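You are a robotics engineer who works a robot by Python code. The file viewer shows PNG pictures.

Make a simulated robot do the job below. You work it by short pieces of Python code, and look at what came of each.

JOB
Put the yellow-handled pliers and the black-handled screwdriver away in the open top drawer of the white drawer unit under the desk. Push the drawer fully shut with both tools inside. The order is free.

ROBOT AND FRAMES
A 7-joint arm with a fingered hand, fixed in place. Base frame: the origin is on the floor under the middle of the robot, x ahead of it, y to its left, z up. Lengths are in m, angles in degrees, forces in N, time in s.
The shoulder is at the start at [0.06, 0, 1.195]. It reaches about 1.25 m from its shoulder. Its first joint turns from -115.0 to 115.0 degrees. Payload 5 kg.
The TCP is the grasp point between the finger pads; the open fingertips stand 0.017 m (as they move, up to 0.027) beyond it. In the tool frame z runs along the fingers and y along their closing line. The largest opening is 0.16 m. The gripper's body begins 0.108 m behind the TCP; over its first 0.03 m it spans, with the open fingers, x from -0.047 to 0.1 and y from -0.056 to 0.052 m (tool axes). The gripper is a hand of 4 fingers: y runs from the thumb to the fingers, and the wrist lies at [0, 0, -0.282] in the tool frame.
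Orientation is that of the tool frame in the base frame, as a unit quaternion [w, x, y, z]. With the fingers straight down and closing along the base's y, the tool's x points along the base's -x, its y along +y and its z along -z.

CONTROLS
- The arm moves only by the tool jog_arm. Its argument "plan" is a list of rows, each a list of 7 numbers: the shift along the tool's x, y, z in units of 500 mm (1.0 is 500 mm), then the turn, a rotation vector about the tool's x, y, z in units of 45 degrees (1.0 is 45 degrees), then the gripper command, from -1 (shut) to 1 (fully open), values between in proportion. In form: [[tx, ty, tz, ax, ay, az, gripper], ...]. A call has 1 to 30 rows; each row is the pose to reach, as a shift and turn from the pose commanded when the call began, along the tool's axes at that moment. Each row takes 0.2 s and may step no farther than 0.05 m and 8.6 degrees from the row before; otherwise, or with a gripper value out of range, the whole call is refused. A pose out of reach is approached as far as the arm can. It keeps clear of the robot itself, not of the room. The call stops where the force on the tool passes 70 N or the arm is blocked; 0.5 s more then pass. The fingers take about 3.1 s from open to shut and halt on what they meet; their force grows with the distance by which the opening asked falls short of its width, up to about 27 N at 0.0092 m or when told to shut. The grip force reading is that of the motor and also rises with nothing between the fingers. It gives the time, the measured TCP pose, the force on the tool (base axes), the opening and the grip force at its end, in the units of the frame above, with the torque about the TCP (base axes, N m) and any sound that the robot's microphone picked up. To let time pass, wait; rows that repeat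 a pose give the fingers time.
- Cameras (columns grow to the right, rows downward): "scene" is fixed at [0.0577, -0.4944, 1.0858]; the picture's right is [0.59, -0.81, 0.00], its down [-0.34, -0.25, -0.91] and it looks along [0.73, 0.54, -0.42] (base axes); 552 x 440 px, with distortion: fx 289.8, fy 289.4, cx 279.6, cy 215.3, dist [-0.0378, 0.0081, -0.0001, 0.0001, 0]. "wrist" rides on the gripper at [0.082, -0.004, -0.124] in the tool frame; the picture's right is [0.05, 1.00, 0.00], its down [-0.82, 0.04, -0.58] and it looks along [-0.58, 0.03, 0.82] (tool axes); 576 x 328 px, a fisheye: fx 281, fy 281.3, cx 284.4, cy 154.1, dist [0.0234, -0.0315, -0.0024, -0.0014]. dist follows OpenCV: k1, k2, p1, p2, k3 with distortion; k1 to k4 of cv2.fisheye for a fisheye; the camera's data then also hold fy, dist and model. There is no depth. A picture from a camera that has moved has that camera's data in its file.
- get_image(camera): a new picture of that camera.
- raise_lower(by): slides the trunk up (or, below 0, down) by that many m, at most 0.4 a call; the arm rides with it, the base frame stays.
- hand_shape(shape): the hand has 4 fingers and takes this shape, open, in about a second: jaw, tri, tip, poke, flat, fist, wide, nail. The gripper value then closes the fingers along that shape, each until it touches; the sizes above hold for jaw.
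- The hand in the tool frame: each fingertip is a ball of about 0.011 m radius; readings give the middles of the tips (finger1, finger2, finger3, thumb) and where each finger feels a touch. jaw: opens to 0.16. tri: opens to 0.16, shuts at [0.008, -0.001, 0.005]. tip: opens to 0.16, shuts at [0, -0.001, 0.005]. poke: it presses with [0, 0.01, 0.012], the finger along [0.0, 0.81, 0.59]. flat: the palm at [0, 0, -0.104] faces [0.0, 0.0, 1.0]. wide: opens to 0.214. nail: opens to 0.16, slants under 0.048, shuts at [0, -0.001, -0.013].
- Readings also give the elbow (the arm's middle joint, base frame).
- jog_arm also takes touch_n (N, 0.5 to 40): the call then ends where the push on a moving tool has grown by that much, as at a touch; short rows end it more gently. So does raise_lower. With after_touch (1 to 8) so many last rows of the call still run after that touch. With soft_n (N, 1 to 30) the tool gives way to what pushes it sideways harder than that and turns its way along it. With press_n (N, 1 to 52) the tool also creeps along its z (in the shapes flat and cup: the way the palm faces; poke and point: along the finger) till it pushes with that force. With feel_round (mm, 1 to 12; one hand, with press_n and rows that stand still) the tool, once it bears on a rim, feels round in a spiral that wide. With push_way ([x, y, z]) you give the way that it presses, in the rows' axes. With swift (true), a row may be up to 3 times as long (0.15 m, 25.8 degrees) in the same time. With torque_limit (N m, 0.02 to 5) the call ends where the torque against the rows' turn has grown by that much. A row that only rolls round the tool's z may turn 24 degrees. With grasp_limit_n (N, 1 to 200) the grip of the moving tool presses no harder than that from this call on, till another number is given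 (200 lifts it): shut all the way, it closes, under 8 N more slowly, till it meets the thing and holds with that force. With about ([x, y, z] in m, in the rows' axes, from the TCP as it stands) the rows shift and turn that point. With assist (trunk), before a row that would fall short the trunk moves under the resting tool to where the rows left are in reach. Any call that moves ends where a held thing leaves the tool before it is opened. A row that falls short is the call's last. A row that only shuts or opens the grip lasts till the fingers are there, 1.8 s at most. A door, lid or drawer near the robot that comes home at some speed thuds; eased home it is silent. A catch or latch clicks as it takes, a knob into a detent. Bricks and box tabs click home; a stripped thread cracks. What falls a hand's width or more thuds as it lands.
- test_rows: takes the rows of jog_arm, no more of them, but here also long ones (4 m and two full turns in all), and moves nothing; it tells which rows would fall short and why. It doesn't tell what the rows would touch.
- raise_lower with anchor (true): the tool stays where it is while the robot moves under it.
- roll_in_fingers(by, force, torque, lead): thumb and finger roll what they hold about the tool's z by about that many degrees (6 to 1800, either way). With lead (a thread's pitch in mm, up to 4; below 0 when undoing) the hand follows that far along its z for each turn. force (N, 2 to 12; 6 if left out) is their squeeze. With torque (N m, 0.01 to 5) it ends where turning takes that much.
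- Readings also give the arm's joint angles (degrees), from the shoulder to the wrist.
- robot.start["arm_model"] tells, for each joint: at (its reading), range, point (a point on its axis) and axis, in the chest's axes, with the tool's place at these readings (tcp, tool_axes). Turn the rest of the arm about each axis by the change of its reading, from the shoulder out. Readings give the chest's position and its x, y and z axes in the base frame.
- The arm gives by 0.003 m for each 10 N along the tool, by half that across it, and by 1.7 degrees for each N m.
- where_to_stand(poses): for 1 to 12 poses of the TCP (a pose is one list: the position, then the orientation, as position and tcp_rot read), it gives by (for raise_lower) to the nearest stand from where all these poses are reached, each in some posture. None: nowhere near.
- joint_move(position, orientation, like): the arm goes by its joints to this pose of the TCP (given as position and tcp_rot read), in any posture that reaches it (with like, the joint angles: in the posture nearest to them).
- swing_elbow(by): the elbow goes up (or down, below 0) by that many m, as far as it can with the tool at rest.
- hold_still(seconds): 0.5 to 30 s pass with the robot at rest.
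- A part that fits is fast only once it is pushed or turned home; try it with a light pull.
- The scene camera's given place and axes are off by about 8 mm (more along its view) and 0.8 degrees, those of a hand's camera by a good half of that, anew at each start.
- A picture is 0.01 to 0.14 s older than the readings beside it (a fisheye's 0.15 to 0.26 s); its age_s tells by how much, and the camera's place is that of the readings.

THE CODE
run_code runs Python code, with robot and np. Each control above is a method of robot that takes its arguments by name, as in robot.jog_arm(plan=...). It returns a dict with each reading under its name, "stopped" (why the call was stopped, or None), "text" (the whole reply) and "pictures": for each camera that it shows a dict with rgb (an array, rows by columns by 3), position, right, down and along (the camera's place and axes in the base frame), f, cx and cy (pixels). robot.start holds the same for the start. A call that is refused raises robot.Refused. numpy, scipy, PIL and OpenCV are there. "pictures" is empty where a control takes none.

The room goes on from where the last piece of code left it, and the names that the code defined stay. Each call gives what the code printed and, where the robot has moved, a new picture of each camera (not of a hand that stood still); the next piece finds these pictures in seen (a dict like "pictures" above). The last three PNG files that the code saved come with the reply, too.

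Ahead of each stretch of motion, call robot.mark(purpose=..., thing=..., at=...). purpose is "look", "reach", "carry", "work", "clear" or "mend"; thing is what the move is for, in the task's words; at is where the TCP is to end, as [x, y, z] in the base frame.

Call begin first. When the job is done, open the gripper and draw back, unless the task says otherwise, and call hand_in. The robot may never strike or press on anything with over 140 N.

Request:
begin()

```text
The code runs in /workdir/runs/start0.
time: 0.0
position: [0.6916, 0.2535, 1.0283]
tcp_rot: [0.001, 0.001, 1.0, 0.0]
ft_force: [0.3, 0.1, 0.4]
wrist_torque: [0.01, 0.01, 0.01]
grip_width: 0.16
gripper_force: 0.1
shape: jaw
fingertips: [[0.0304, 0.0896, 0.0064], [0.0003, 0.0902, 0.0067], [-0.03, 0.0897, 0.0068], [0.0002, -0.0919, 0.004]]
joint angles: [-15.2, 33.6, 9.1, 99.0, -6.8, 48.0, -62.7]
elbow: [0.3562, 0.09, 1.5899]
trunk travel left (down, up): [-0.55, 0.44]
chest position: [0.0002, -0.0008, 1.1953]
chest axes: [[1.0, -0.0002, -0.0001], [0.0002, 1.0, -0.0002], [0.0001, 0.0002, 1.0]]
at 0 s; pictures: scene, wrist
```

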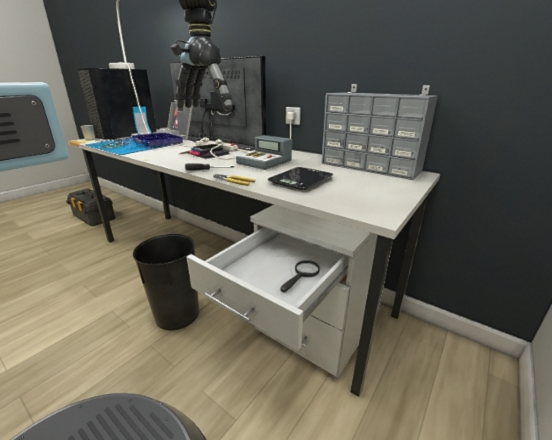

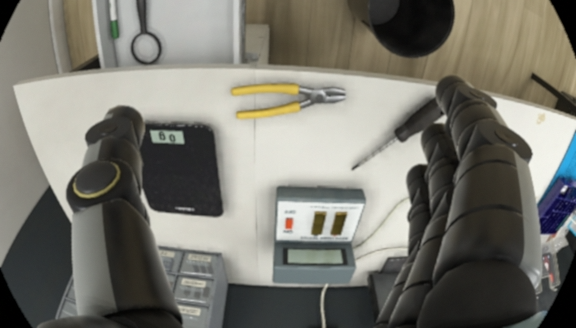

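```python
import cv2, numpy as np
from PIL import Image
s=robot.start
print(s.keys())
for k,v in s.items():
    if k not in('pictures','text'): print(k,v)
for n,p in s['pictures'].items():
    print(n,{k:v for k,v in p.items() if k!='rgb'})
    im=Image.fromarray(p['rgb']); im.resize((im.width*3,im.height*3),Image.LANCZOS).save(f'{n}0.png')
```

```text
dict_keys(['stopped', 'text', 'time', 'position', 'tcp_rot', 'ft_force', 'wrist_torque', 'grip_width', 'gripper_force', 'shape', 'fingertips', 'joint angles', 'elbow', 'trunk travel left (down, up)', 'chest position', 'chest axes', 'pictures', 'arm_model'])
stopped None
time 0.0
position [0.6916, 0.2535, 1.0283]
tcp_rot [0.001, 0.001, 1.0, 0.0]
ft_force [0.3, 0.1, 0.4]
wrist_torque [0.01, 0.01, 0.01]
grip_width 0.16
gripper_force 0.1
shape jaw
fingertips [[0.0304, 0.0896, 0.0064], [0.0003, 0.0902, 0.0067], [-0.03, 0.0897, 0.0068], [0.0002, -0.0919, 0.004]]
joint angles [-15.2, 33.6, 9.1, 99.0, -6.8, 48.0, -62.7]
elbow [0.3562, 0.09, 1.5899]
trunk travel left (down, up) [-0.55, 0.44]
chest position [0.0002, -0.0008, 1.1953]
chest axes [[1.0, -0.0002, -0.0001], [0.0002, 1.0, -0.0002], [0.0001, 0.0002, 1.0]]
arm_model {'at': [-15.16, 33.62, 9.06, 98.96, -6.76, 47.95, -62.73], 'range': [[-112.0, 112.0], [-18.0, 155.0], [-147.0, 147.0], [2.0, 147.0], [-164.0, 164.0], [-115.0, 115.0], [-172.0, 172.0]], 'point': [[0.0599, -0.0002, -0.0999], [0.0599, -0.0002, 0.0001], [0.1399, 0.0215, 0.1248], [0.3591, 0.0879, 0.3922], [0.4844, 0.1466, 0.3253], [0.6913, 0.2532, 0.1155], [0.6913, 0.2532, 0.0455]], 'axis': [[0.0001, 0.0002, -1.0], [-0.2614, 0.9652, 0.0001], [0.5343, 0.1446, 0.8328], [-0.3848, 0.9189, 0.0873], [0.6603, 0.3401, -0.6696], [-0.458, 0.8889, -0.0001], [0.0002, 0.0, -1.0]], 'slides': [False, False, False, False, False, False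, False], 'tcp': [0.6913, 0.2532, -0.1662], 'tool_axes': [[-1.0, 0.0002, -0.0002], [0.0002, 1.0, 0.0], [0.0002, 0.0, -1.0]]}
scene {'position': array([ 0.0577, -0.4944,  1.0858]), 'right': array([ 0.5896, -0.8077,  0.    ]), 'down': array([-0.3381, -0.2468, -0.9082]), 'along': array([ 0.7335,  0.5355, -0.4186]), 'f': 289.8, 'cx': 279.6, 'cy': 215.3, 'fy': 289.4, 'dist': array([-0.0378,  0.0081, -0.0001,  0.0001,  0.    ]), 'model': 'radial', 'age_s': 0.11}
wrist {'position': array([0.6099, 0.248 , 1.1532]), 'right': array([-5.140e-02,  9.987e-01,  2.000e-04]), 'down': array([0.8154, 0.0419, 0.5774]), 'along': array([ 0.5766,  0.0299, -0.8165]), 'f': 281.0, 'cx': 284.4, 'cy': 154.1, 'fy': 281.3, 'dist': array([ 0.0234, -0.0315, -0.0024, -0.0014]), 'model': 'fisheye', 'age_s': 0.201}
at 0 s; pictures: scene0.png, wrist0.png
```

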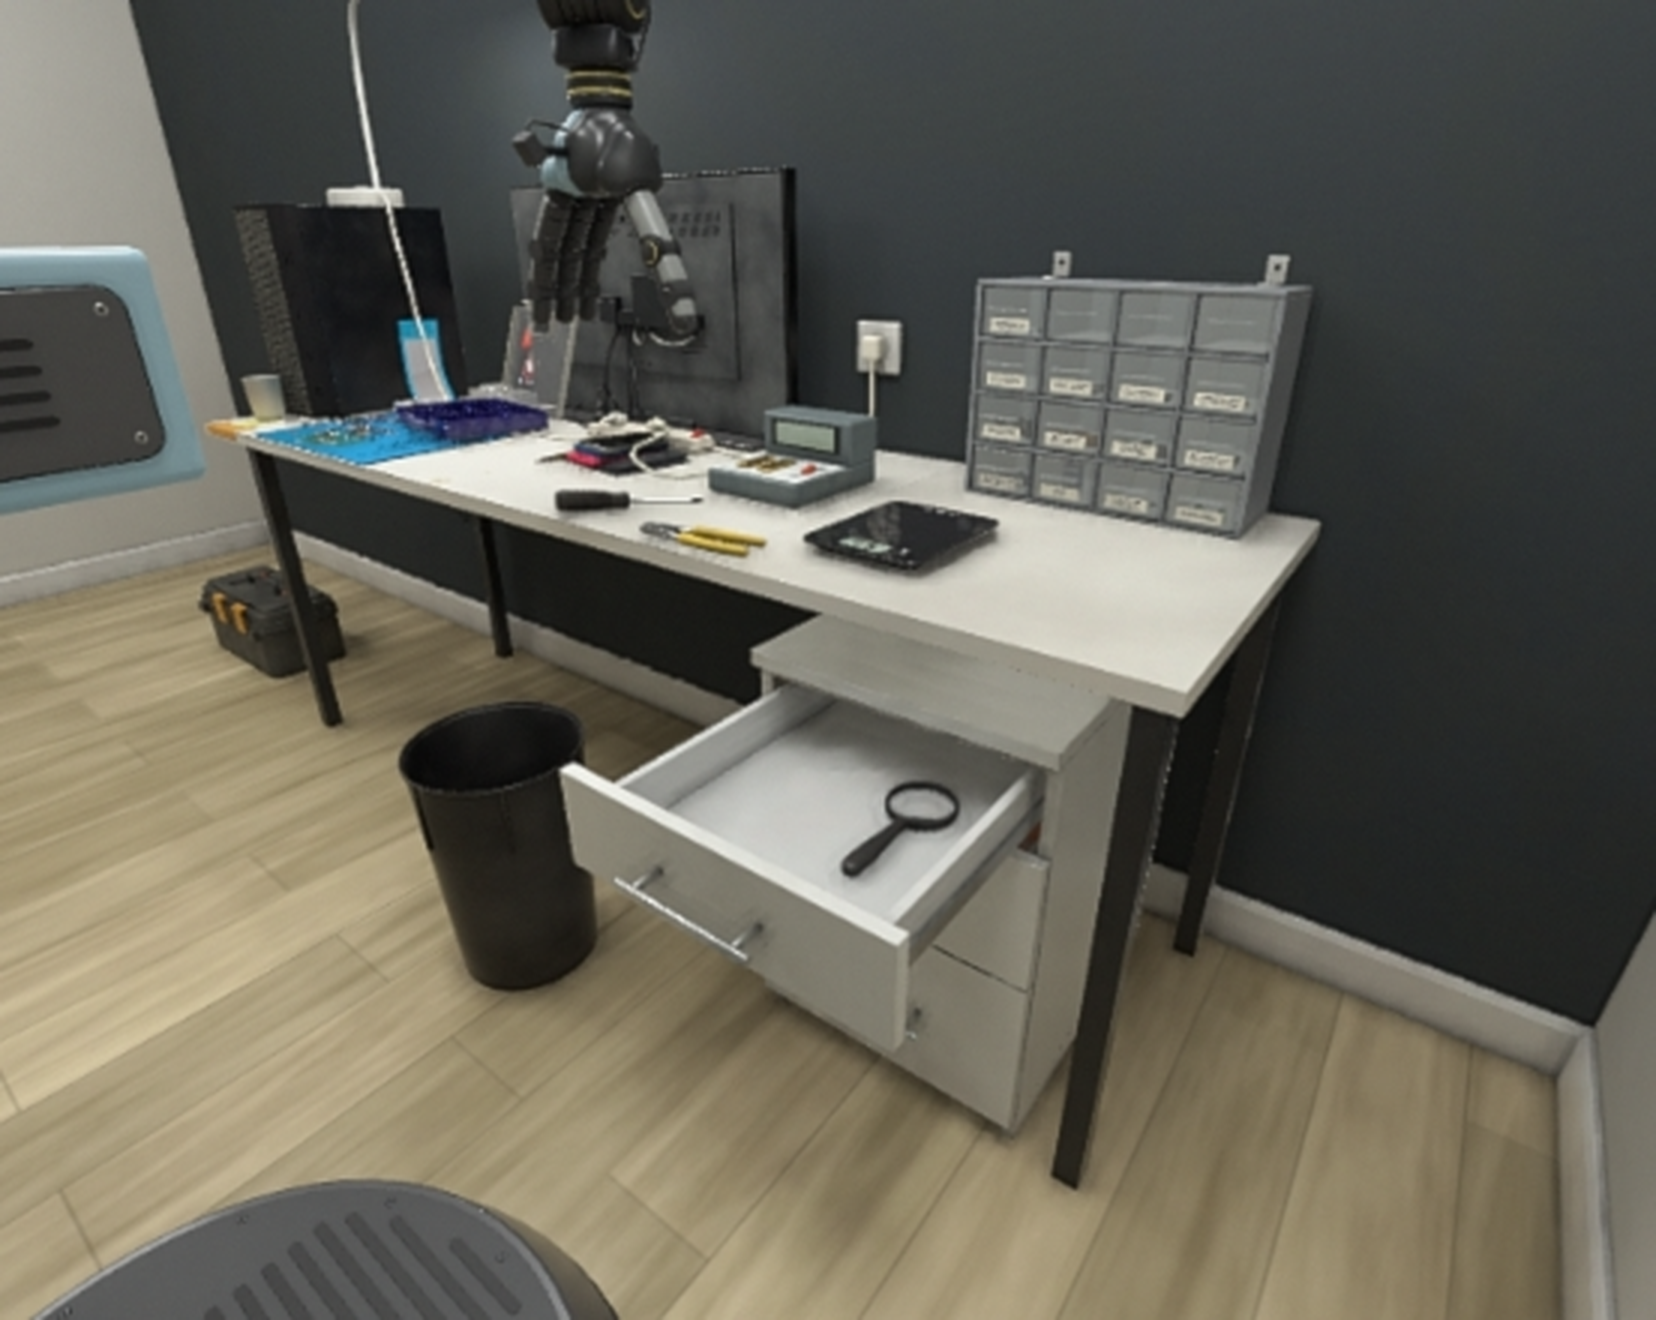

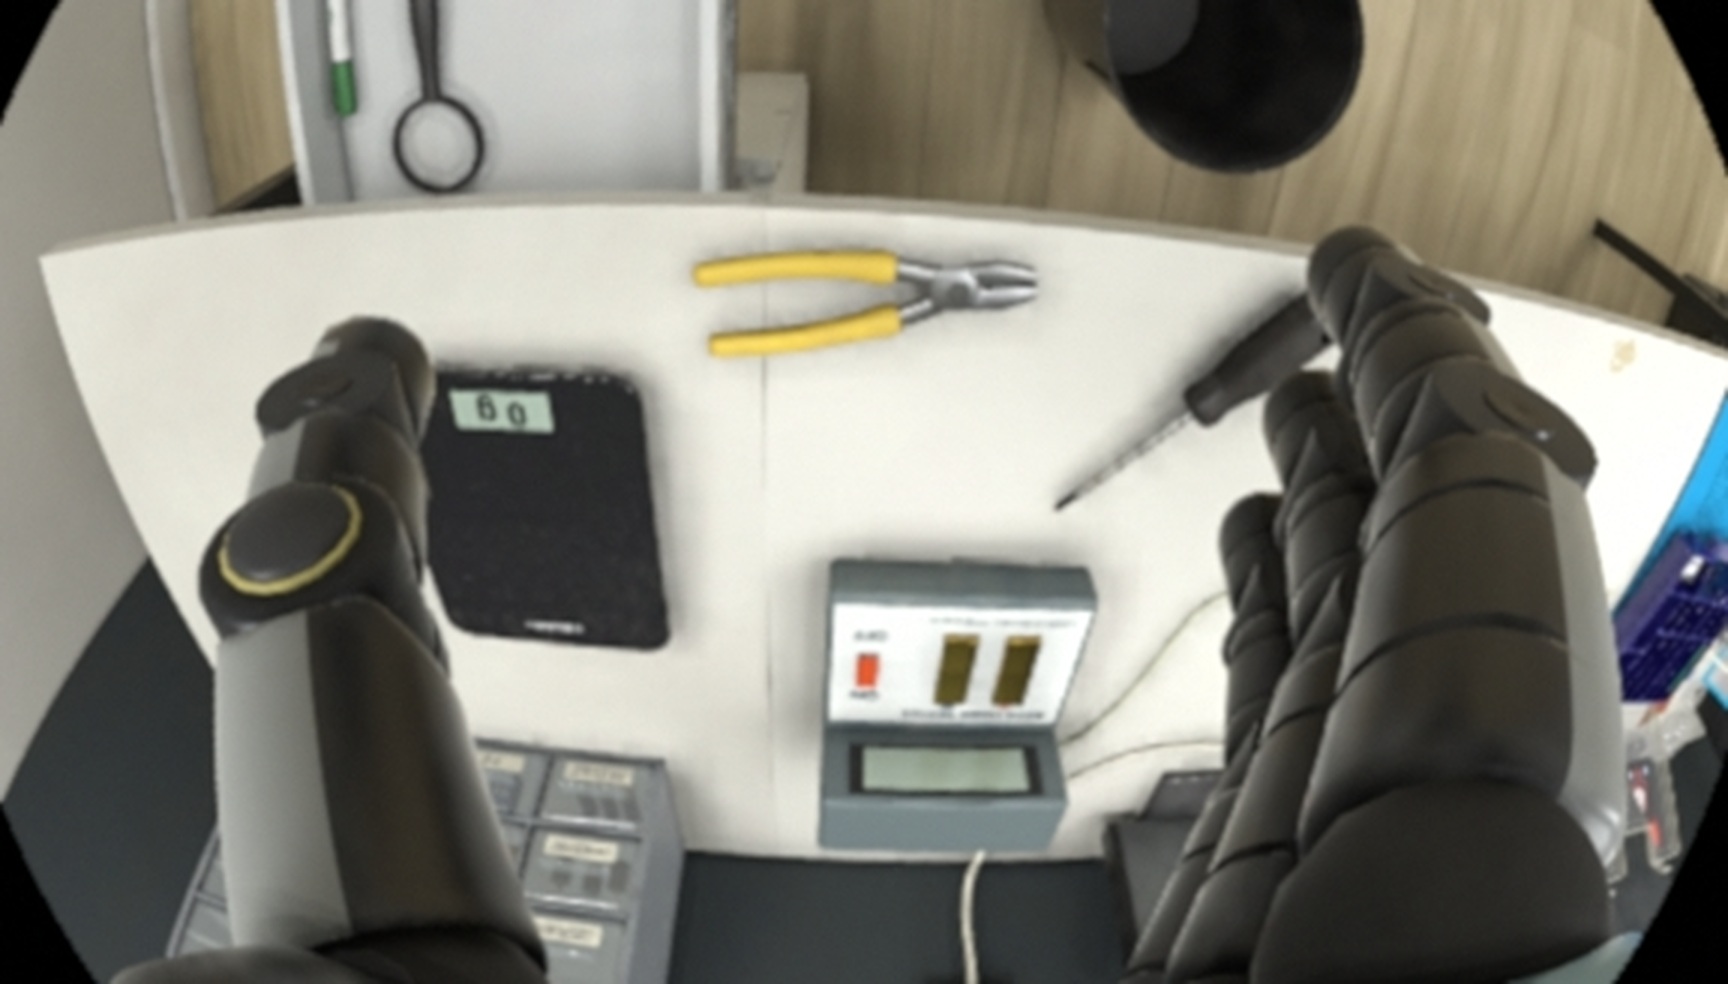

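```python
from scipy.spatial.transform import Rotation as Rot
from PIL import ImageDraw
def ray(p,u,v):
    K=np.array([[p['f'],0,p['cx']],[0,p['fy'],p['cy']],[0,0,1.]])
    pt=np.array([[[u,v]]],float)
    if p['model']=='fisheye':
        x=(u-p['cx'])/p['f'];y=(v-p['cy'])/p['fy'];td=np.hypot(x,y);k=p['dist'];t=td
        for i in range(30):
            f=t*(1+k[0]*t**2+k[1]*t**4+k[2]*t**6+k[3]*t**8)-td
            df=1+3*k[0]*t**2+5*k[1]*t**4+7*k[2]*t**6+9*k[3]*t**8
            t-=f/df
        c=np.array([np.sin(t)*x/max(td,1e-9),np.sin(t)*y/max(td,1e-9),np.cos(t)])
    else:
        x,y=cv2.undistortPoints(pt,K,np.array(p['dist'],float))[0,0]; c=np.array([x,y,1.])
    d=c[0]*p['right']+c[1]*p['down']+c[2]*p['along']
    return np.array(p['position']),d/np.linalg.norm(d)
def proj(p,X):
    X=np.atleast_2d(X)-p['position']
    c=np.stack([X@p['right'],X@p['down'],X@p['along']],1)
    k=p['dist']
    if p['model']=='fisheye':
        r=np.hypot(c[:,0],c[:,1]);t=np.arctan2(r,c[:,2]);td=t*(1+k[0]*t**2+k[1]*t**4+k[2]*t**6+k[3]*t**8)
        return np.stack([p['f']*td*c[:,0]/r+p['cx'],p['fy']*td*c[:,1]/r+p['cy']],1)
    K=np.array([[p['f'],0,p['cx']],[0,p['fy'],p['cy']],[0,0,1.]])
    return cv2.projectPoints(c,np.zeros(3),np.zeros(3),K,np.array(k,float))[0][:,0]
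def onz(p,u,v,z):
    o,d=ray(p,u,v);return o+d*(z-o[2])/d[2]
def onx(p,u,v,x):
    o,d=ray(p,u,v);return o+d*(x-o[0])/d[0]
def tri(*obs):
    A=np.zeros((3,3));b=np.zeros(3);rs=[ray(*o) for o in obs]
    for o,d in rs:
        M=np.eye(3)-np.outer(d,d);A+=M;b+=M@o
    X=np.linalg.solve(A,b)
    return X,[float(np.linalg.norm(np.cross(X-o,d))) for o,d in rs]
def crop(p,box,name,sc=8,step=10,pts=None):
    x0,y0,x1,y1=box
    im=Image.fromarray(p['rgb']).crop(box).resize(((x1-x0)*sc,(y1-y0)*sc),Image.BICUBIC)
    d=ImageDraw.Draw(im)
    for x in range(-(-x0//step)*step,x1,step):
        X=(x-x0+.5)*sc;d.line([X,0,X,8],fill=(255,0,0));d.text((X+2,8),str(x),fill=(255,0,0))
        for y in range(-(-y0//step)*step,y1,step):
            Y=(y-y0+.5)*sc;d.ellipse([X-1,Y-1,X+1,Y+1],fill=(255,0,0))
    for y in range(-(-y0//step)*step,y1,step):
        Y=(y-y0+.5)*sc;d.line([0,Y,8,Y],fill=(255,0,0));d.text((10,Y-5),str(y),fill=(255,0,0))
    if pts is not None:
        for u,v in pts:
            X=(u-x0+.5)*sc;Y=(v-y0+.5)*sc;d.ellipse([X-4,Y-4,X+4,Y+4],outline=(0,255,255),width=2)
    im.save(name)
S0=s['pictures']['scene'];W0=s['pictures']['wrist']
crop(S0,(170,125,340,205),'a.png',9)
crop(W0,(215,55,460,200),'b.png',6)
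crop(S0,(175,195,385,385),'c.png',7)
```

```text
at 0 s; pictures: a.png, b.png, c.png
```

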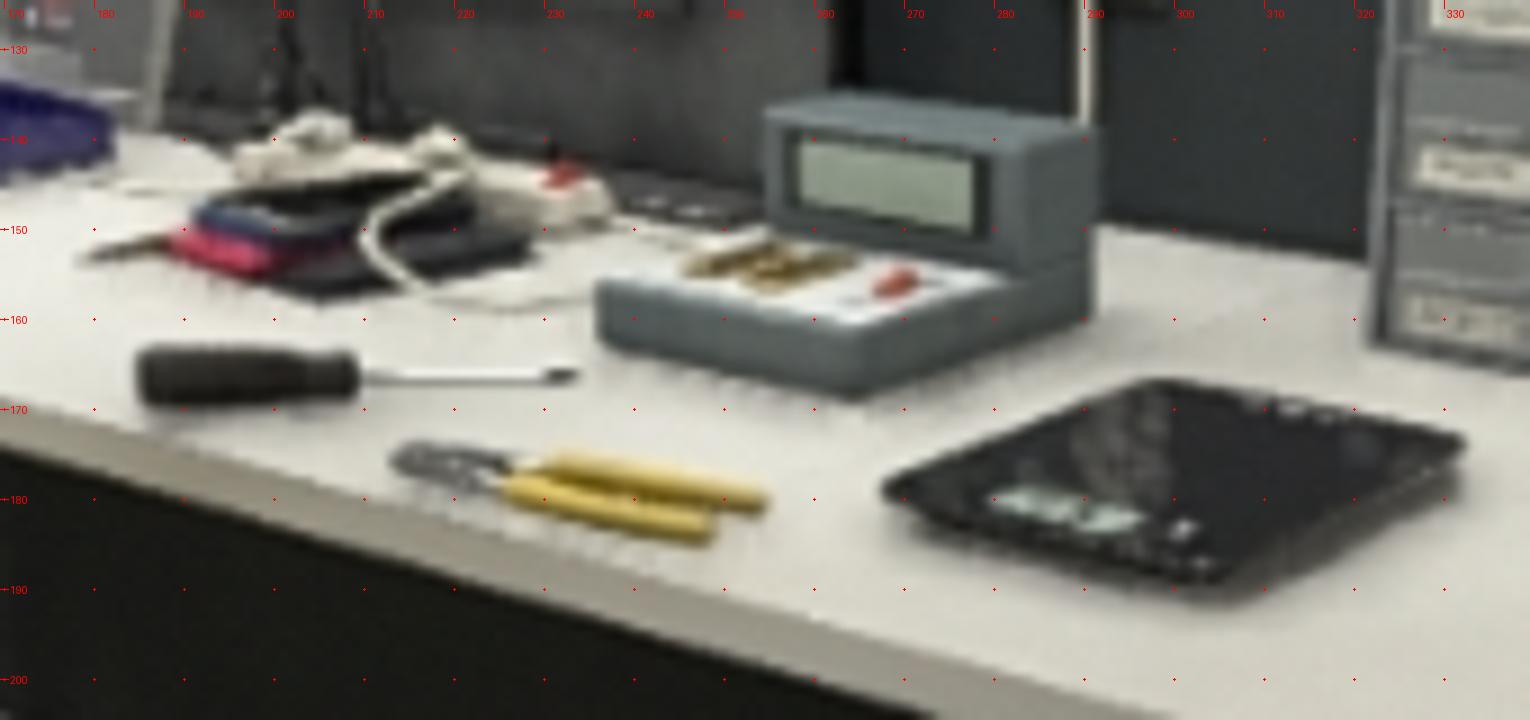

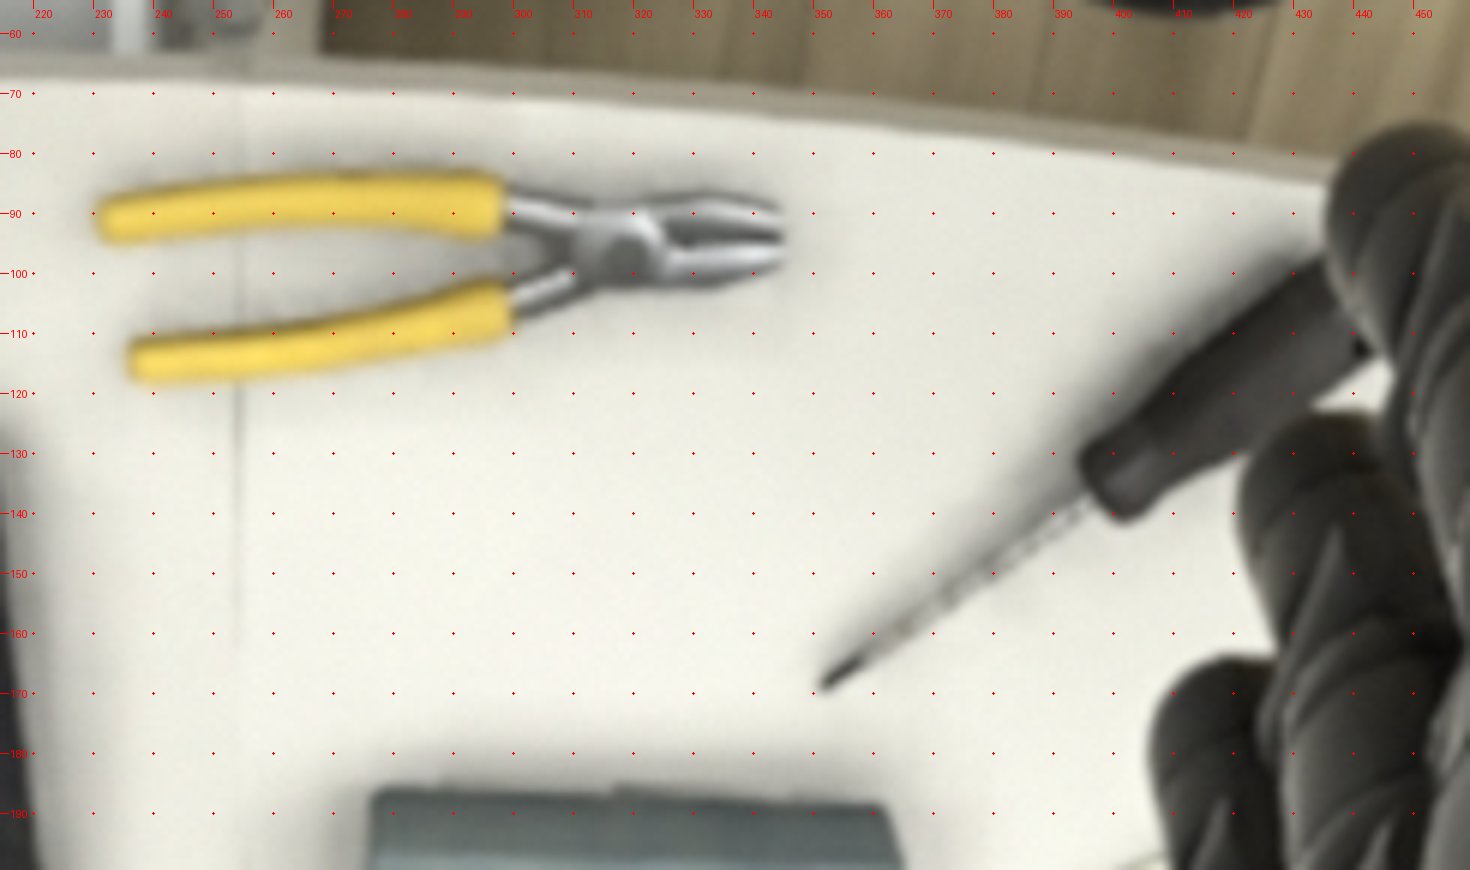

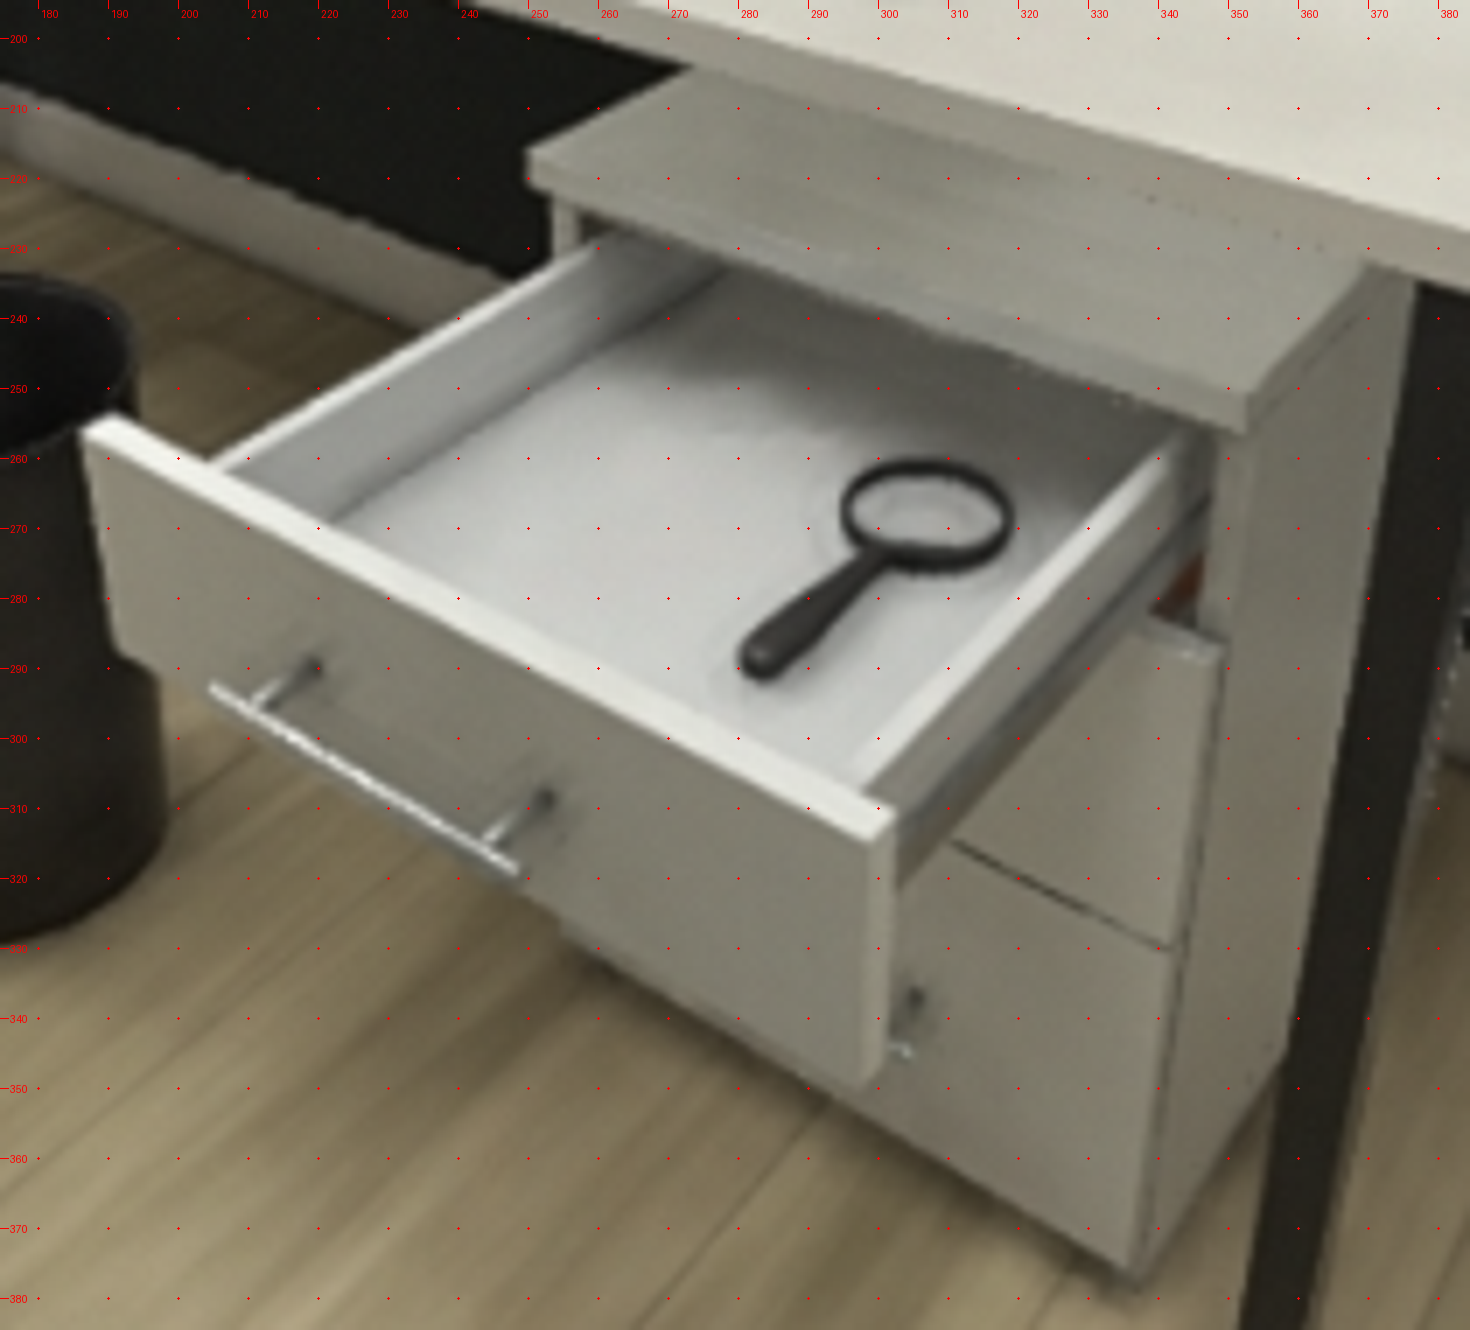

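```python
np.set_printoptions(precision=4,suppress=True)
M={'pl_h_near':((248.5,183),(231,91.5)),'pl_h_far':((254.5,180.3),(236,114.8)),'pl_tip':((213,175.5),(345,94)),
'sd_tip':((233.5,166.3),(351.5,169)),'sd_neck':((209,166.2),(397.5,137)),
'mag':((306.8,268),(145.7,47.7)),'deskcorner':((394.5,231.5),(13.3,86)),'unitcorner':((250,216),(268.5,24.5)),
'dev_FL':((236,156),(362,188.5)),'dev_FR':((264,160.5),(277,186.5))}
for k,(a,b) in M.items():
    print(k,*tri((S0,*a),(W0,*b)))
print('unit floor corner',onz(S0,336.5,378,0), 'leg',onz(S0,357,395,0))
crop(W0,(0,0,290,110),'a.png',5)
crop(S0,(330,160,460,260),'b.png',8)
```

```text
pl_h_near [0.7794 0.1729 0.7596] [0.003955266557177379, 0.003955266557177383]
pl_h_far [0.82   0.1794 0.7578] [0.003561297775098843, 0.0035612977750987596]
pl_tip [0.773  0.3481 0.7589] [0.0022587287741500568, 0.0022587287741501496]
sd_tip [0.9215 0.3857 0.7556] [0.0036558688401941166, 0.0036558688401942593]
sd_neck [0.8427 0.452  0.7636] [0.003960970016912401, 0.003960970016912603]
mag [ 0.7646 -0.0873  0.5135] [0.004388486591111576, 0.0043884865911115855]
deskcorner [ 0.7444 -0.3497  0.7453] [0.0007746192600048814, 0.0007746192600048445]
unitcorner [0.7296 0.1894 0.6356] [0.049926238864195546, 0.04992623886419576]
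dev_FL [0.9447 0.3989 0.791 ] [0.010600225800790248, 0.010600225800790295]
dev_FR [0.9483 0.2457 0.7905] [0.011651727199581787, 0.011651727199581732]
unit floor corner [ 0.8214 -0.2225  0.    ] leg [ 0.8023 -0.3187  0.    ]
at 0 s; pictures: a.png, b.png
```

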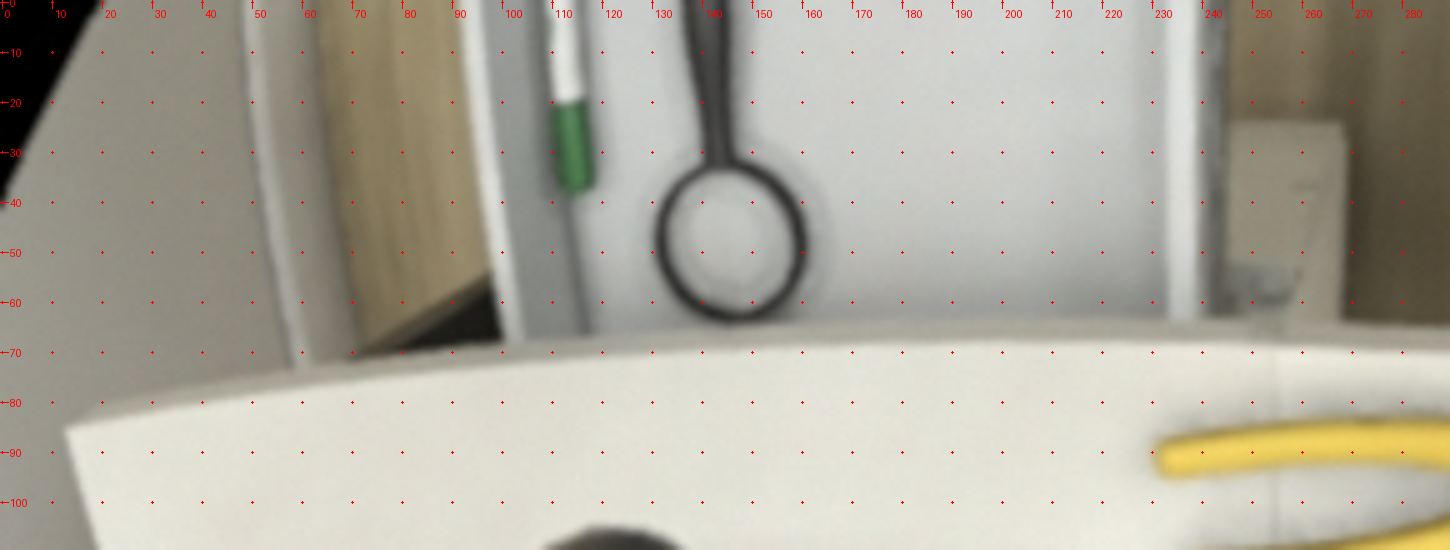

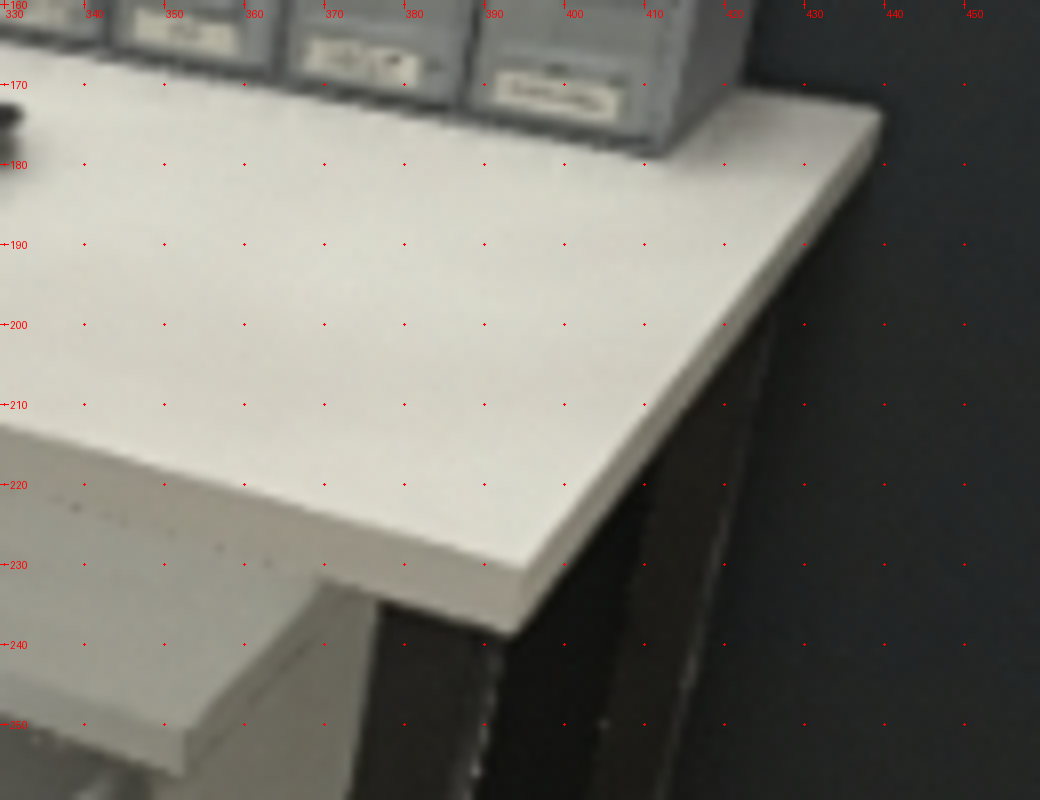

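```python
print('desk edge wrist z=.75')
for uv in [(13.3,86),(100,71.5),(200,67.8),(260,68.7),(350,74.5),(430,84.5),(570,116)]: print(onz(W0,*uv,.75))
print('desk edge scene')
for uv in [(394.7,230.3),(330,212.3),(230,185),(170,168.5),(70,142),(439,173)]: print(onz(S0,*uv,.75))
print('unit bottom-left',tri((S0,254.5,328),(W0,268,24.5)))
for x in (.78,.80,.82):
    print('x',x)
    for k,uv in dict(topL=(250,216),topR=(352.5,251.5),topRlow=(352.5,256.5),d2R=(347,288),d3R=(342.5,330),botR=(336.5,376.5),botL=(254.5,328)).items(): print(' ',k,onx(S0,*uv,x))
for z in (.58,.6,.62):
    print('z',z)
    for k,uv in dict(fL=(186.5,256),fLb=(191,253.5),fR=(299,314.5),fRb=(302.5,310.5),sL0=(205,261),sL1=(260,229.5),sR0=(298,307),sR1=(341,259)).items(): print(' ',k,onz(S0,*uv,z))
    for k,uv in dict(wL0=(235.5,0),wL1=(236.5,62),wR0=(94,0),wR1=(102,66)).items(): print(' ',k,onz(W0,*uv,z))
```

```text
desk edge wrist z=.75
[ 0.7423 -0.3417  0.75  ]
[ 0.739  -0.0593  0.75  ]
[0.7412 0.1266 0.75  ]
[0.7415 0.2186 0.75  ]
[0.7419 0.3546 0.75  ]
[0.7423 0.495  0.75  ]
[0.7395 0.9796 0.75  ]
desk edge scene
[ 0.7433 -0.3503  0.75  ]
[ 0.7468 -0.1682  0.75  ]
[0.7513 0.2323 0.75  ]
[0.7572 0.6006 0.75  ]
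[0.7619 1.6888 0.75  ]
[ 1.3704 -0.3496  0.75  ]
unit bottom-left (array([0.7908, 0.1913, 0.0467]), [0.004944265374113773, 0.004944265374113975])
x 0.78
  topL [0.78   0.1688 0.6338]
  topR [ 0.78   -0.2357  0.6278]
  topRlow [ 0.78   -0.2377  0.6109]
  d2R [ 0.78   -0.2329  0.4905]
  d3R [ 0.78   -0.2359  0.31  ]
  botR [ 0.78   -0.2364  0.0669]
  botL [0.78   0.1747 0.0681]
x 0.8
  topL [0.8    0.1872 0.6213]
  topR [ 0.8    -0.2286  0.6151]
  topRlow [ 0.8    -0.2305  0.5978]
  d2R [ 0.8    -0.2256  0.474 ]
  d3R [ 0.8    -0.2288  0.2885]
  botR [ 0.8    -0.2293  0.0387]
  botL [0.8    0.1933 0.04  ]
x 0.82
  topL [0.82   0.2056 0.6088]
  topR [ 0.82   -0.2214  0.6024]
  topRlow [ 0.82   -0.2234  0.5846]
  d2R [ 0.82   -0.2184  0.4575]
  d3R [ 0.82   -0.2216  0.267 ]
  botR [ 0.82   -0.2222  0.0105]
  botL [0.82   0.2118 0.0118]
z 0.58
  fL [0.5159 0.2097 0.58  ]
  fLb [0.5341 0.2101 0.58  ]
  fR [ 0.5119 -0.2204  0.58  ]
  fRb [ 0.5283 -0.22    0.58  ]
  sL0 [0.5321 0.1395 0.58  ]
  sL1 [0.797  0.1368 0.58  ]
  sR0 [ 0.532  -0.2045  0.58  ]
  sR1 [ 0.7922 -0.1974  0.58  ]
  wL0 [0.6519 0.1547 0.58  ]
  wL1 [0.7833 0.1562 0.58  ]
  wR0 [ 0.6158 -0.1776  0.58  ]
  wR1 [ 0.7799 -0.1793  0.58  ]
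z 0.6
  fL [0.4977 0.1818 0.6   ]
  fLb [0.5152 0.1823 0.6   ]
  fR [ 0.4939 -0.2312  0.6   ]
  fRb [ 0.5096 -0.2309  0.6   ]
  sL0 [0.5133 0.1145 0.6   ]
  sL1 [0.7678 0.1119 0.6   ]
  sR0 [ 0.5133 -0.216   0.6   ]
  sR1 [ 0.7632 -0.2091  0.6   ]
  wL0 [0.6505 0.1579 0.6   ]
  wL1 [0.7772 0.1594 0.6   ]
  wR0 [ 0.6156 -0.1627  0.6   ]
  wR1 [ 0.774  -0.1644  0.6   ]
z 0.62
  fL [0.4796 0.154  0.62  ]
  fLb [0.4964 0.1544 0.62  ]
  fR [ 0.476  -0.2421  0.62  ]
  fRb [ 0.491  -0.2417  0.62  ]
  sL0 [0.4946 0.0894 0.62  ]
  sL1 [0.7386 0.0869 0.62  ]
  sR0 [ 0.4945 -0.2274  0.62  ]
  sR1 [ 0.7341 -0.2208  0.62  ]
  wL0 [0.649  0.1612 0.62  ]
  wL1 [0.7712 0.1626 0.62  ]
  wR0 [ 0.6154 -0.1479  0.62  ]
  wR1 [ 0.7681 -0.1495  0.62  ]
at 0 s; pictures: none, as the robot has not moved
```

```python
def topview(p,z,xr,yr,name,res=0.00025,grid=0.01,pts=None):
    xs=np.arange(xr[1],xr[0],-res);ys=np.arange(yr[1],yr[0],-res)
    X,Y=np.meshgrid(xs,ys,indexing='ij')
    uv=proj(p,np.stack([X.ravel(),Y.ravel(),np.full(X.size,z)],1)).reshape(*X.shape,2).astype(np.float32)
    im=Image.fromarray(cv2.remap(p['rgb'],uv[...,0],uv[...,1],cv2.INTER_CUBIC));d=ImageDraw.Draw(im)
    gx=np.arange(np.ceil(xr[0]/grid)*grid,xr[1],grid);gy=np.arange(np.ceil(yr[0]/grid)*grid,yr[1],grid)
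    for x in gx:
        r=(xr[1]-x)/res;d.text((2,r-5),f'{x:.2f}',fill=(255,0,0))
        for y in gy:
            c=(yr[1]-y)/res;d.ellipse([c-1,r-1,c+1,r+1],fill=(255,0,0))
    for y in gy: d.text(((yr[1]-y)/res-10,2),f'{y:.2f}',fill=(255,0,0))
    if pts is not None:
        for q in pts:
            r=(xr[1]-q[0])/res;c=(yr[1]-q[1])/res;d.ellipse([c-4,r-4,c+4,r+4],outline=(0,200,255),width=2)
    im.save(name)
topview(W0,.757,(.73,.95),(.15,.53),'a.png')
crop(S0,(160,0,250,130),'b.png',8)
R0=np.diag([-1.,1,-1])
def Ry(yaw,tilt=0): # yaw about tool z, tilt: fingers forward
    return Rot.from_euler('y',-tilt,degrees=True).as_matrix()@R0@Rot.from_euler('z',yaw,degrees=True).as_matrix()
def quat(R):
    q=Rot.from_matrix(R).as_quat();return [q[3],q[0],q[1],q[2]]
def Rq(q): return Rot.from_quat([q[1],q[2],q[3],q[0]]).as_matrix()
print(Ry(81),Ry(0,45))
poses=[[.79,.24,.77]+quat(Ry(81)),[.65,.075,.52]+quat(Ry(0)),[.81,.48,.77]+quat(Ry(40)),[.6,-.01,.53]+quat(Ry(0)),[.45,-.02,.56]+quat(Ry(0,45)),[.79,-.02,.56]+quat(Ry(0,55))]
print(robot.where_to_stand(poses=[[float(v) for v in p] for p in poses])['text'])
```

```text
[[-0.1564  0.9877  0.    ]
 [ 0.9877  0.1564  0.    ]
 [ 0.      0.     -1.    ]] [[-0.7071  0.      0.7071]
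 [ 0.      1.      0.    ]
 [-0.7071  0.     -0.7071]]
by: -0.1
at 0 s; pictures: scene, wrist, a.png, b.png
```

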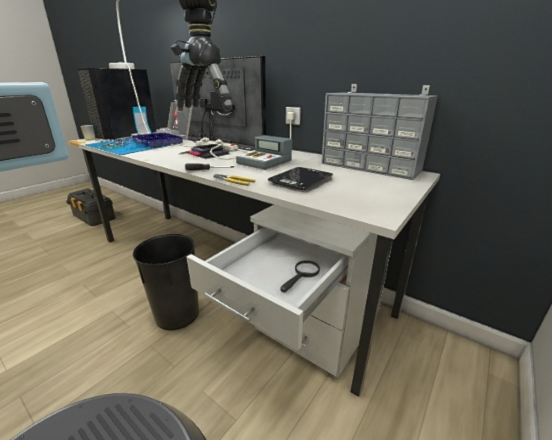

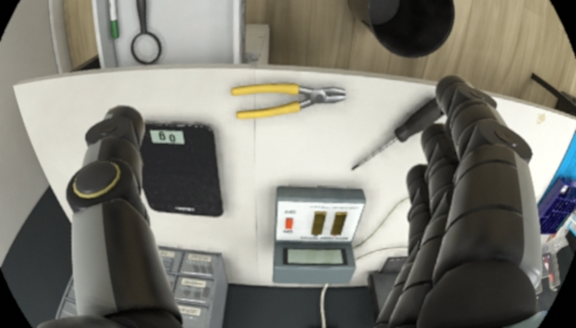

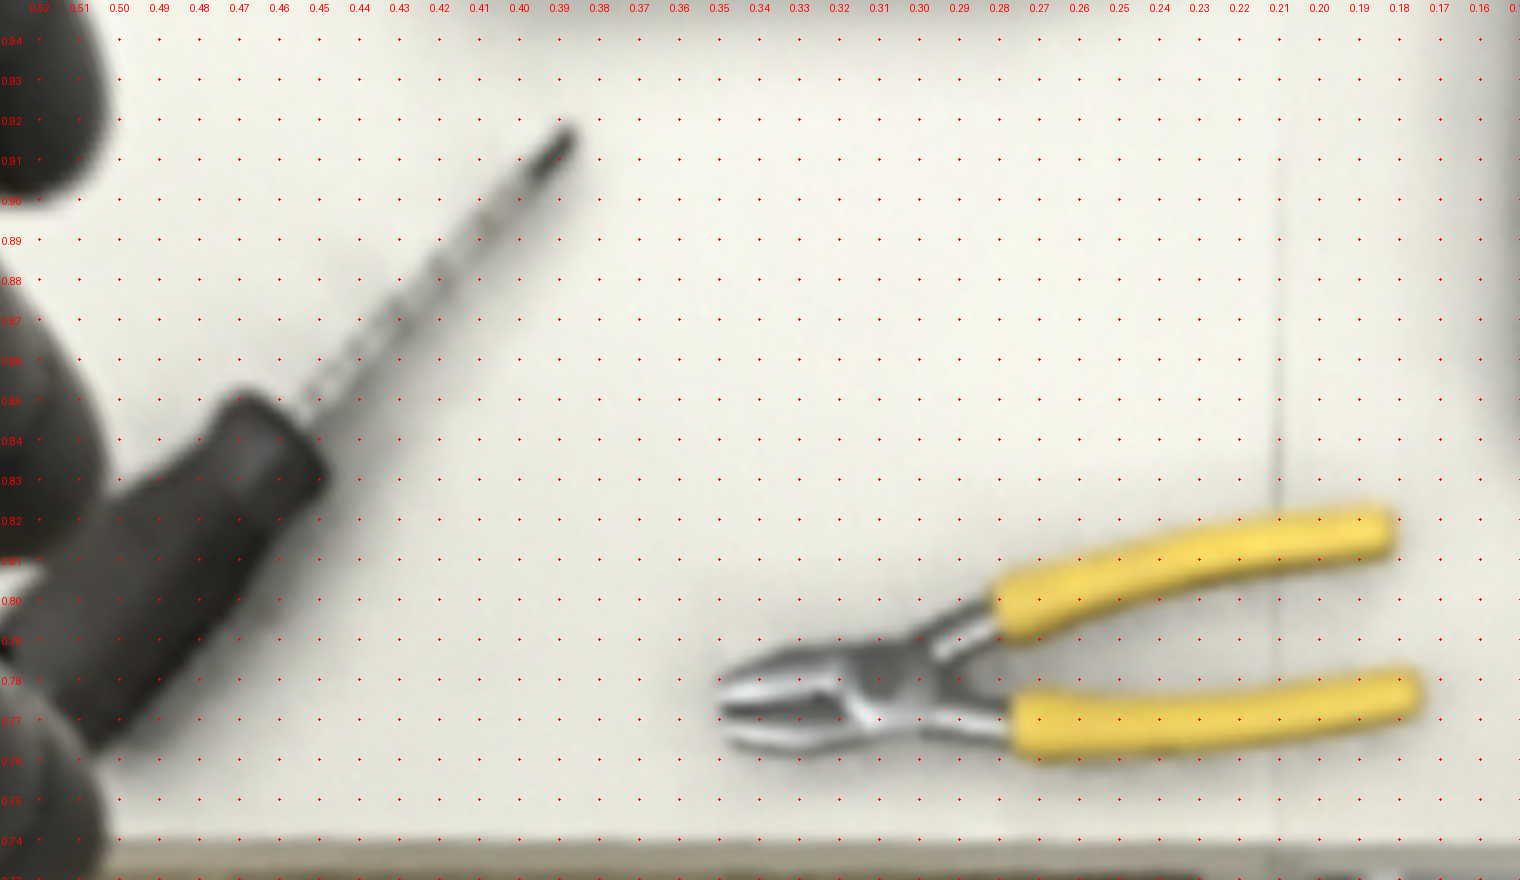

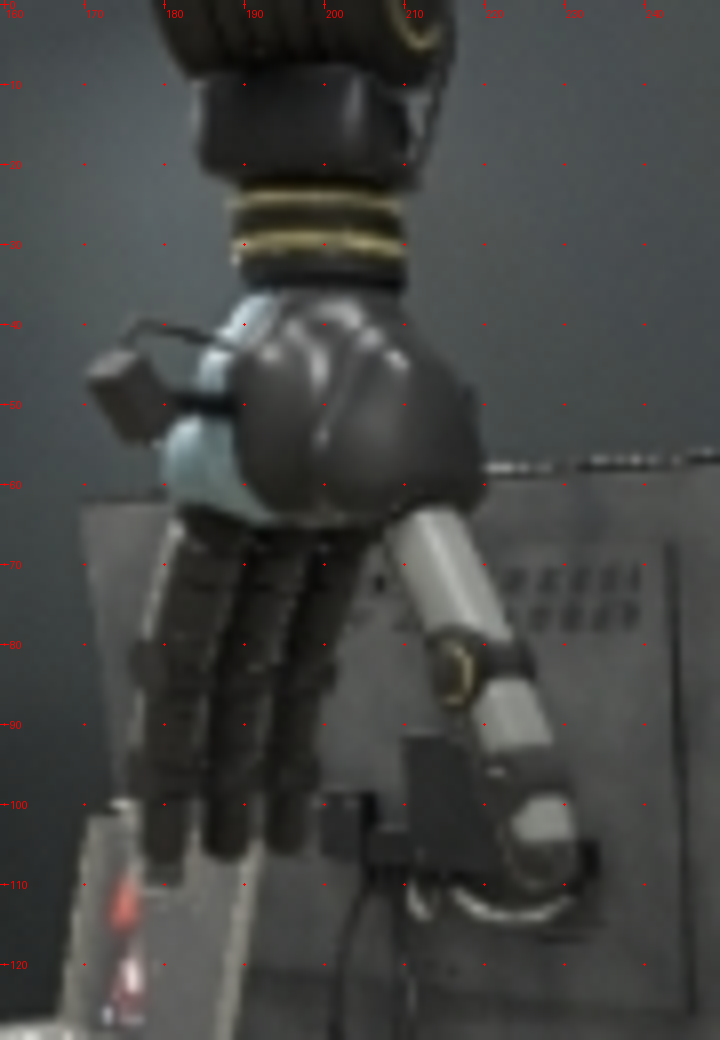

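```python
for p in poses: print(np.round(p[:3],3),robot.where_to_stand(poses=[[float(v) for v in p]])['text'])
for t in (30,45,60,75):
  for x in (.44,.6,.79):
    print(t,x,robot.where_to_stand(poses=[[x,-.02,.55]+[float(v) for v in quat(Ry(0,t))]])['text'])
from scipy.interpolate import PchipInterpolator
st={'p':np.array(s['position']),'R':Rq(s['tcp_rot']),'w':0.16}
def G(w): return float(np.clip(w/0.08-1,-1,1))
def rows_for(way,step=0.04,astep=7.5,ease=True,wrate=0.0105,p0=None,R_0=None,w0=None):
    """way: list of (pos,R,width). smooth path through them, rows in the tool axes at the start"""
    p0=st['p'] if p0 is None else p0;Rs=st['R'] if R_0 is None else R_0;w0=st['w'] if w0 is None else w0
    K=[np.r_[0,0,0,0,0,0,w0]]
    for p,R,w in way: K.append(np.r_[np.array(p)-p0,np.degrees(Rot.from_matrix(Rs.T@R).as_rotvec()),w])
    K=np.array(K)
    def cost(D): return np.maximum.reduce([np.linalg.norm(D[:,:3],axis=1)/step,np.linalg.norm(D[:,3:6],axis=1)/astep,np.abs(D[:,6])/wrate,np.full(len(D),1e-6)])
    t=np.r_[0,np.cumsum(cost(np.diff(K,axis=0)))]
    tt=np.linspace(0,t[-1],600);F=PchipInterpolator(t,K)(tt)
    c=np.r_[0,np.cumsum(cost(np.diff(F,axis=0)))];L=c[-1]
    n=int(np.ceil(L+(1.5 if ease else 0)-1e-6))
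    v=np.ones(n)
    if ease and n>=4: v[0]=.5;v[-1]=.35;v[-2]=.7
    u=np.cumsum(v)/v.sum()*L
    P=np.stack([np.interp(u,c,F[:,i]) for i in range(7)],1)
    return [[*map(float,Rs.T@r[:3]/0.5),*map(float,r[3:6]/45),G(r[6])] for r in P]
def show(r):
    print(r['text'])
def go(way,step=0.04,astep=7.5,ease=True,wrate=0.0105,hold=0,**kw):
    rows=rows_for(way,step,astep,ease,wrate);rows+= [rows[-1]]*hold
    r=robot.jog_arm(plan=rows,**kw)
    st['w']=way[-1][2]
    if r['stopped'] or 'press_n' in kw or 'soft_n' in kw: st['p']=np.array(r['position']);st['R']=Rq(r['tcp_rot'])
    else: st['p']=np.array(way[-1][0],float);st['R']=way[-1][1]
    st['r']=r;print(len(rows),'rows');show(r);return r
rows=rows_for([([.787,.24,1.0],Ry(81),.075)])
print(len(rows),robot.test_rows(plan=rows)['text'])
```

```text
[0.79 0.24 0.77] by: -0.1
[0.65  0.075 0.52 ] by: 0.0
[0.81 0.48 0.77] by: -0.1
[ 0.6  -0.01  0.53] by: 0.0
[ 0.45 -0.02  0.56] by: 0.0
[ 0.79 -0.02  0.56] by: 0.0
30 0.44 by: 0.0
30 0.6 by: 0.0
30 0.79 by: 0.0
45 0.44 by: 0.0
45 0.6 by: 0.0
45 0.79 by: 0.0
60 0.44 by: 0.0
60 0.6 by: 0.0
60 0.79 by: 0.0
75 0.44 by: None
75 0.6 by: 0.0
75 0.79 by: 0.0
13 every row is in reach
fingertips at the last pose, as now bent (base frame): [[0.871, 0.284, 0.993], [0.876, 0.254, 0.993], [0.88, 0.225, 0.993], [0.696, 0.226, 0.996]]
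at 0 s; pictures: scene, wrist
```

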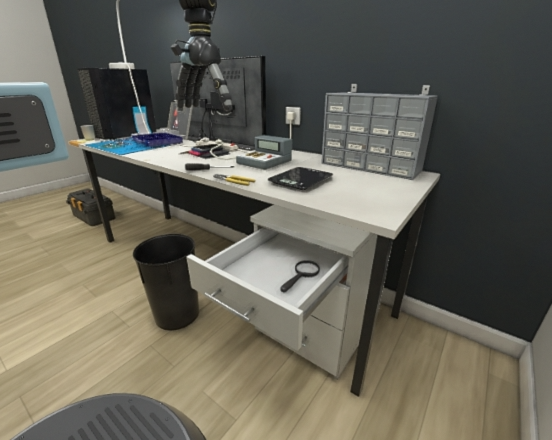

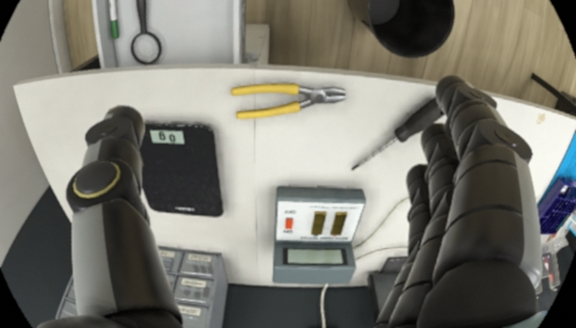

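```python
def test(way):
    rows=[[*map(float,st['R'].T@(np.array(p)-st['p'])/.5),*map(float,np.degrees(Rot.from_matrix(st['R'].T@R).as_rotvec())/45),G(w)] for p,R,w in way]
    print(robot.test_rows(plan=rows)['text'])
test([([.787,.24,.86],Ry(81),.075),([.787,.24,.77],Ry(81),.075),([.787,.24,.83],Ry(81),.075),([.62,.1,.8],Ry(0),.075),([.65,.075,.52],Ry(0),.075),([.62,.075,.82],Ry(0),.075),([.81,.48,.85],Ry(41),.075),([.81,.48,.77],Ry(41),.075),([.81,.48,.83],Ry(41),.075),([.58,0,.82],Ry(0),.075),([.6,0,.53],Ry(0),.075),([.58,0,.66],Ry(0),.075),([.44,0,.66],Ry(0,45),.075),([.44,0,.55],Ry(0,50),.075),([.79,0,.55],Ry(0,55),.075)])
```

```text
every row is in reach
fingertips at the last pose, as now bent (base frame): [[0.778, 0.09, 0.522], [0.795, 0.09, 0.546], [0.812, 0.09, 0.571], [0.793, -0.092, 0.548]]
at 0 s; pictures: scene, wrist
```

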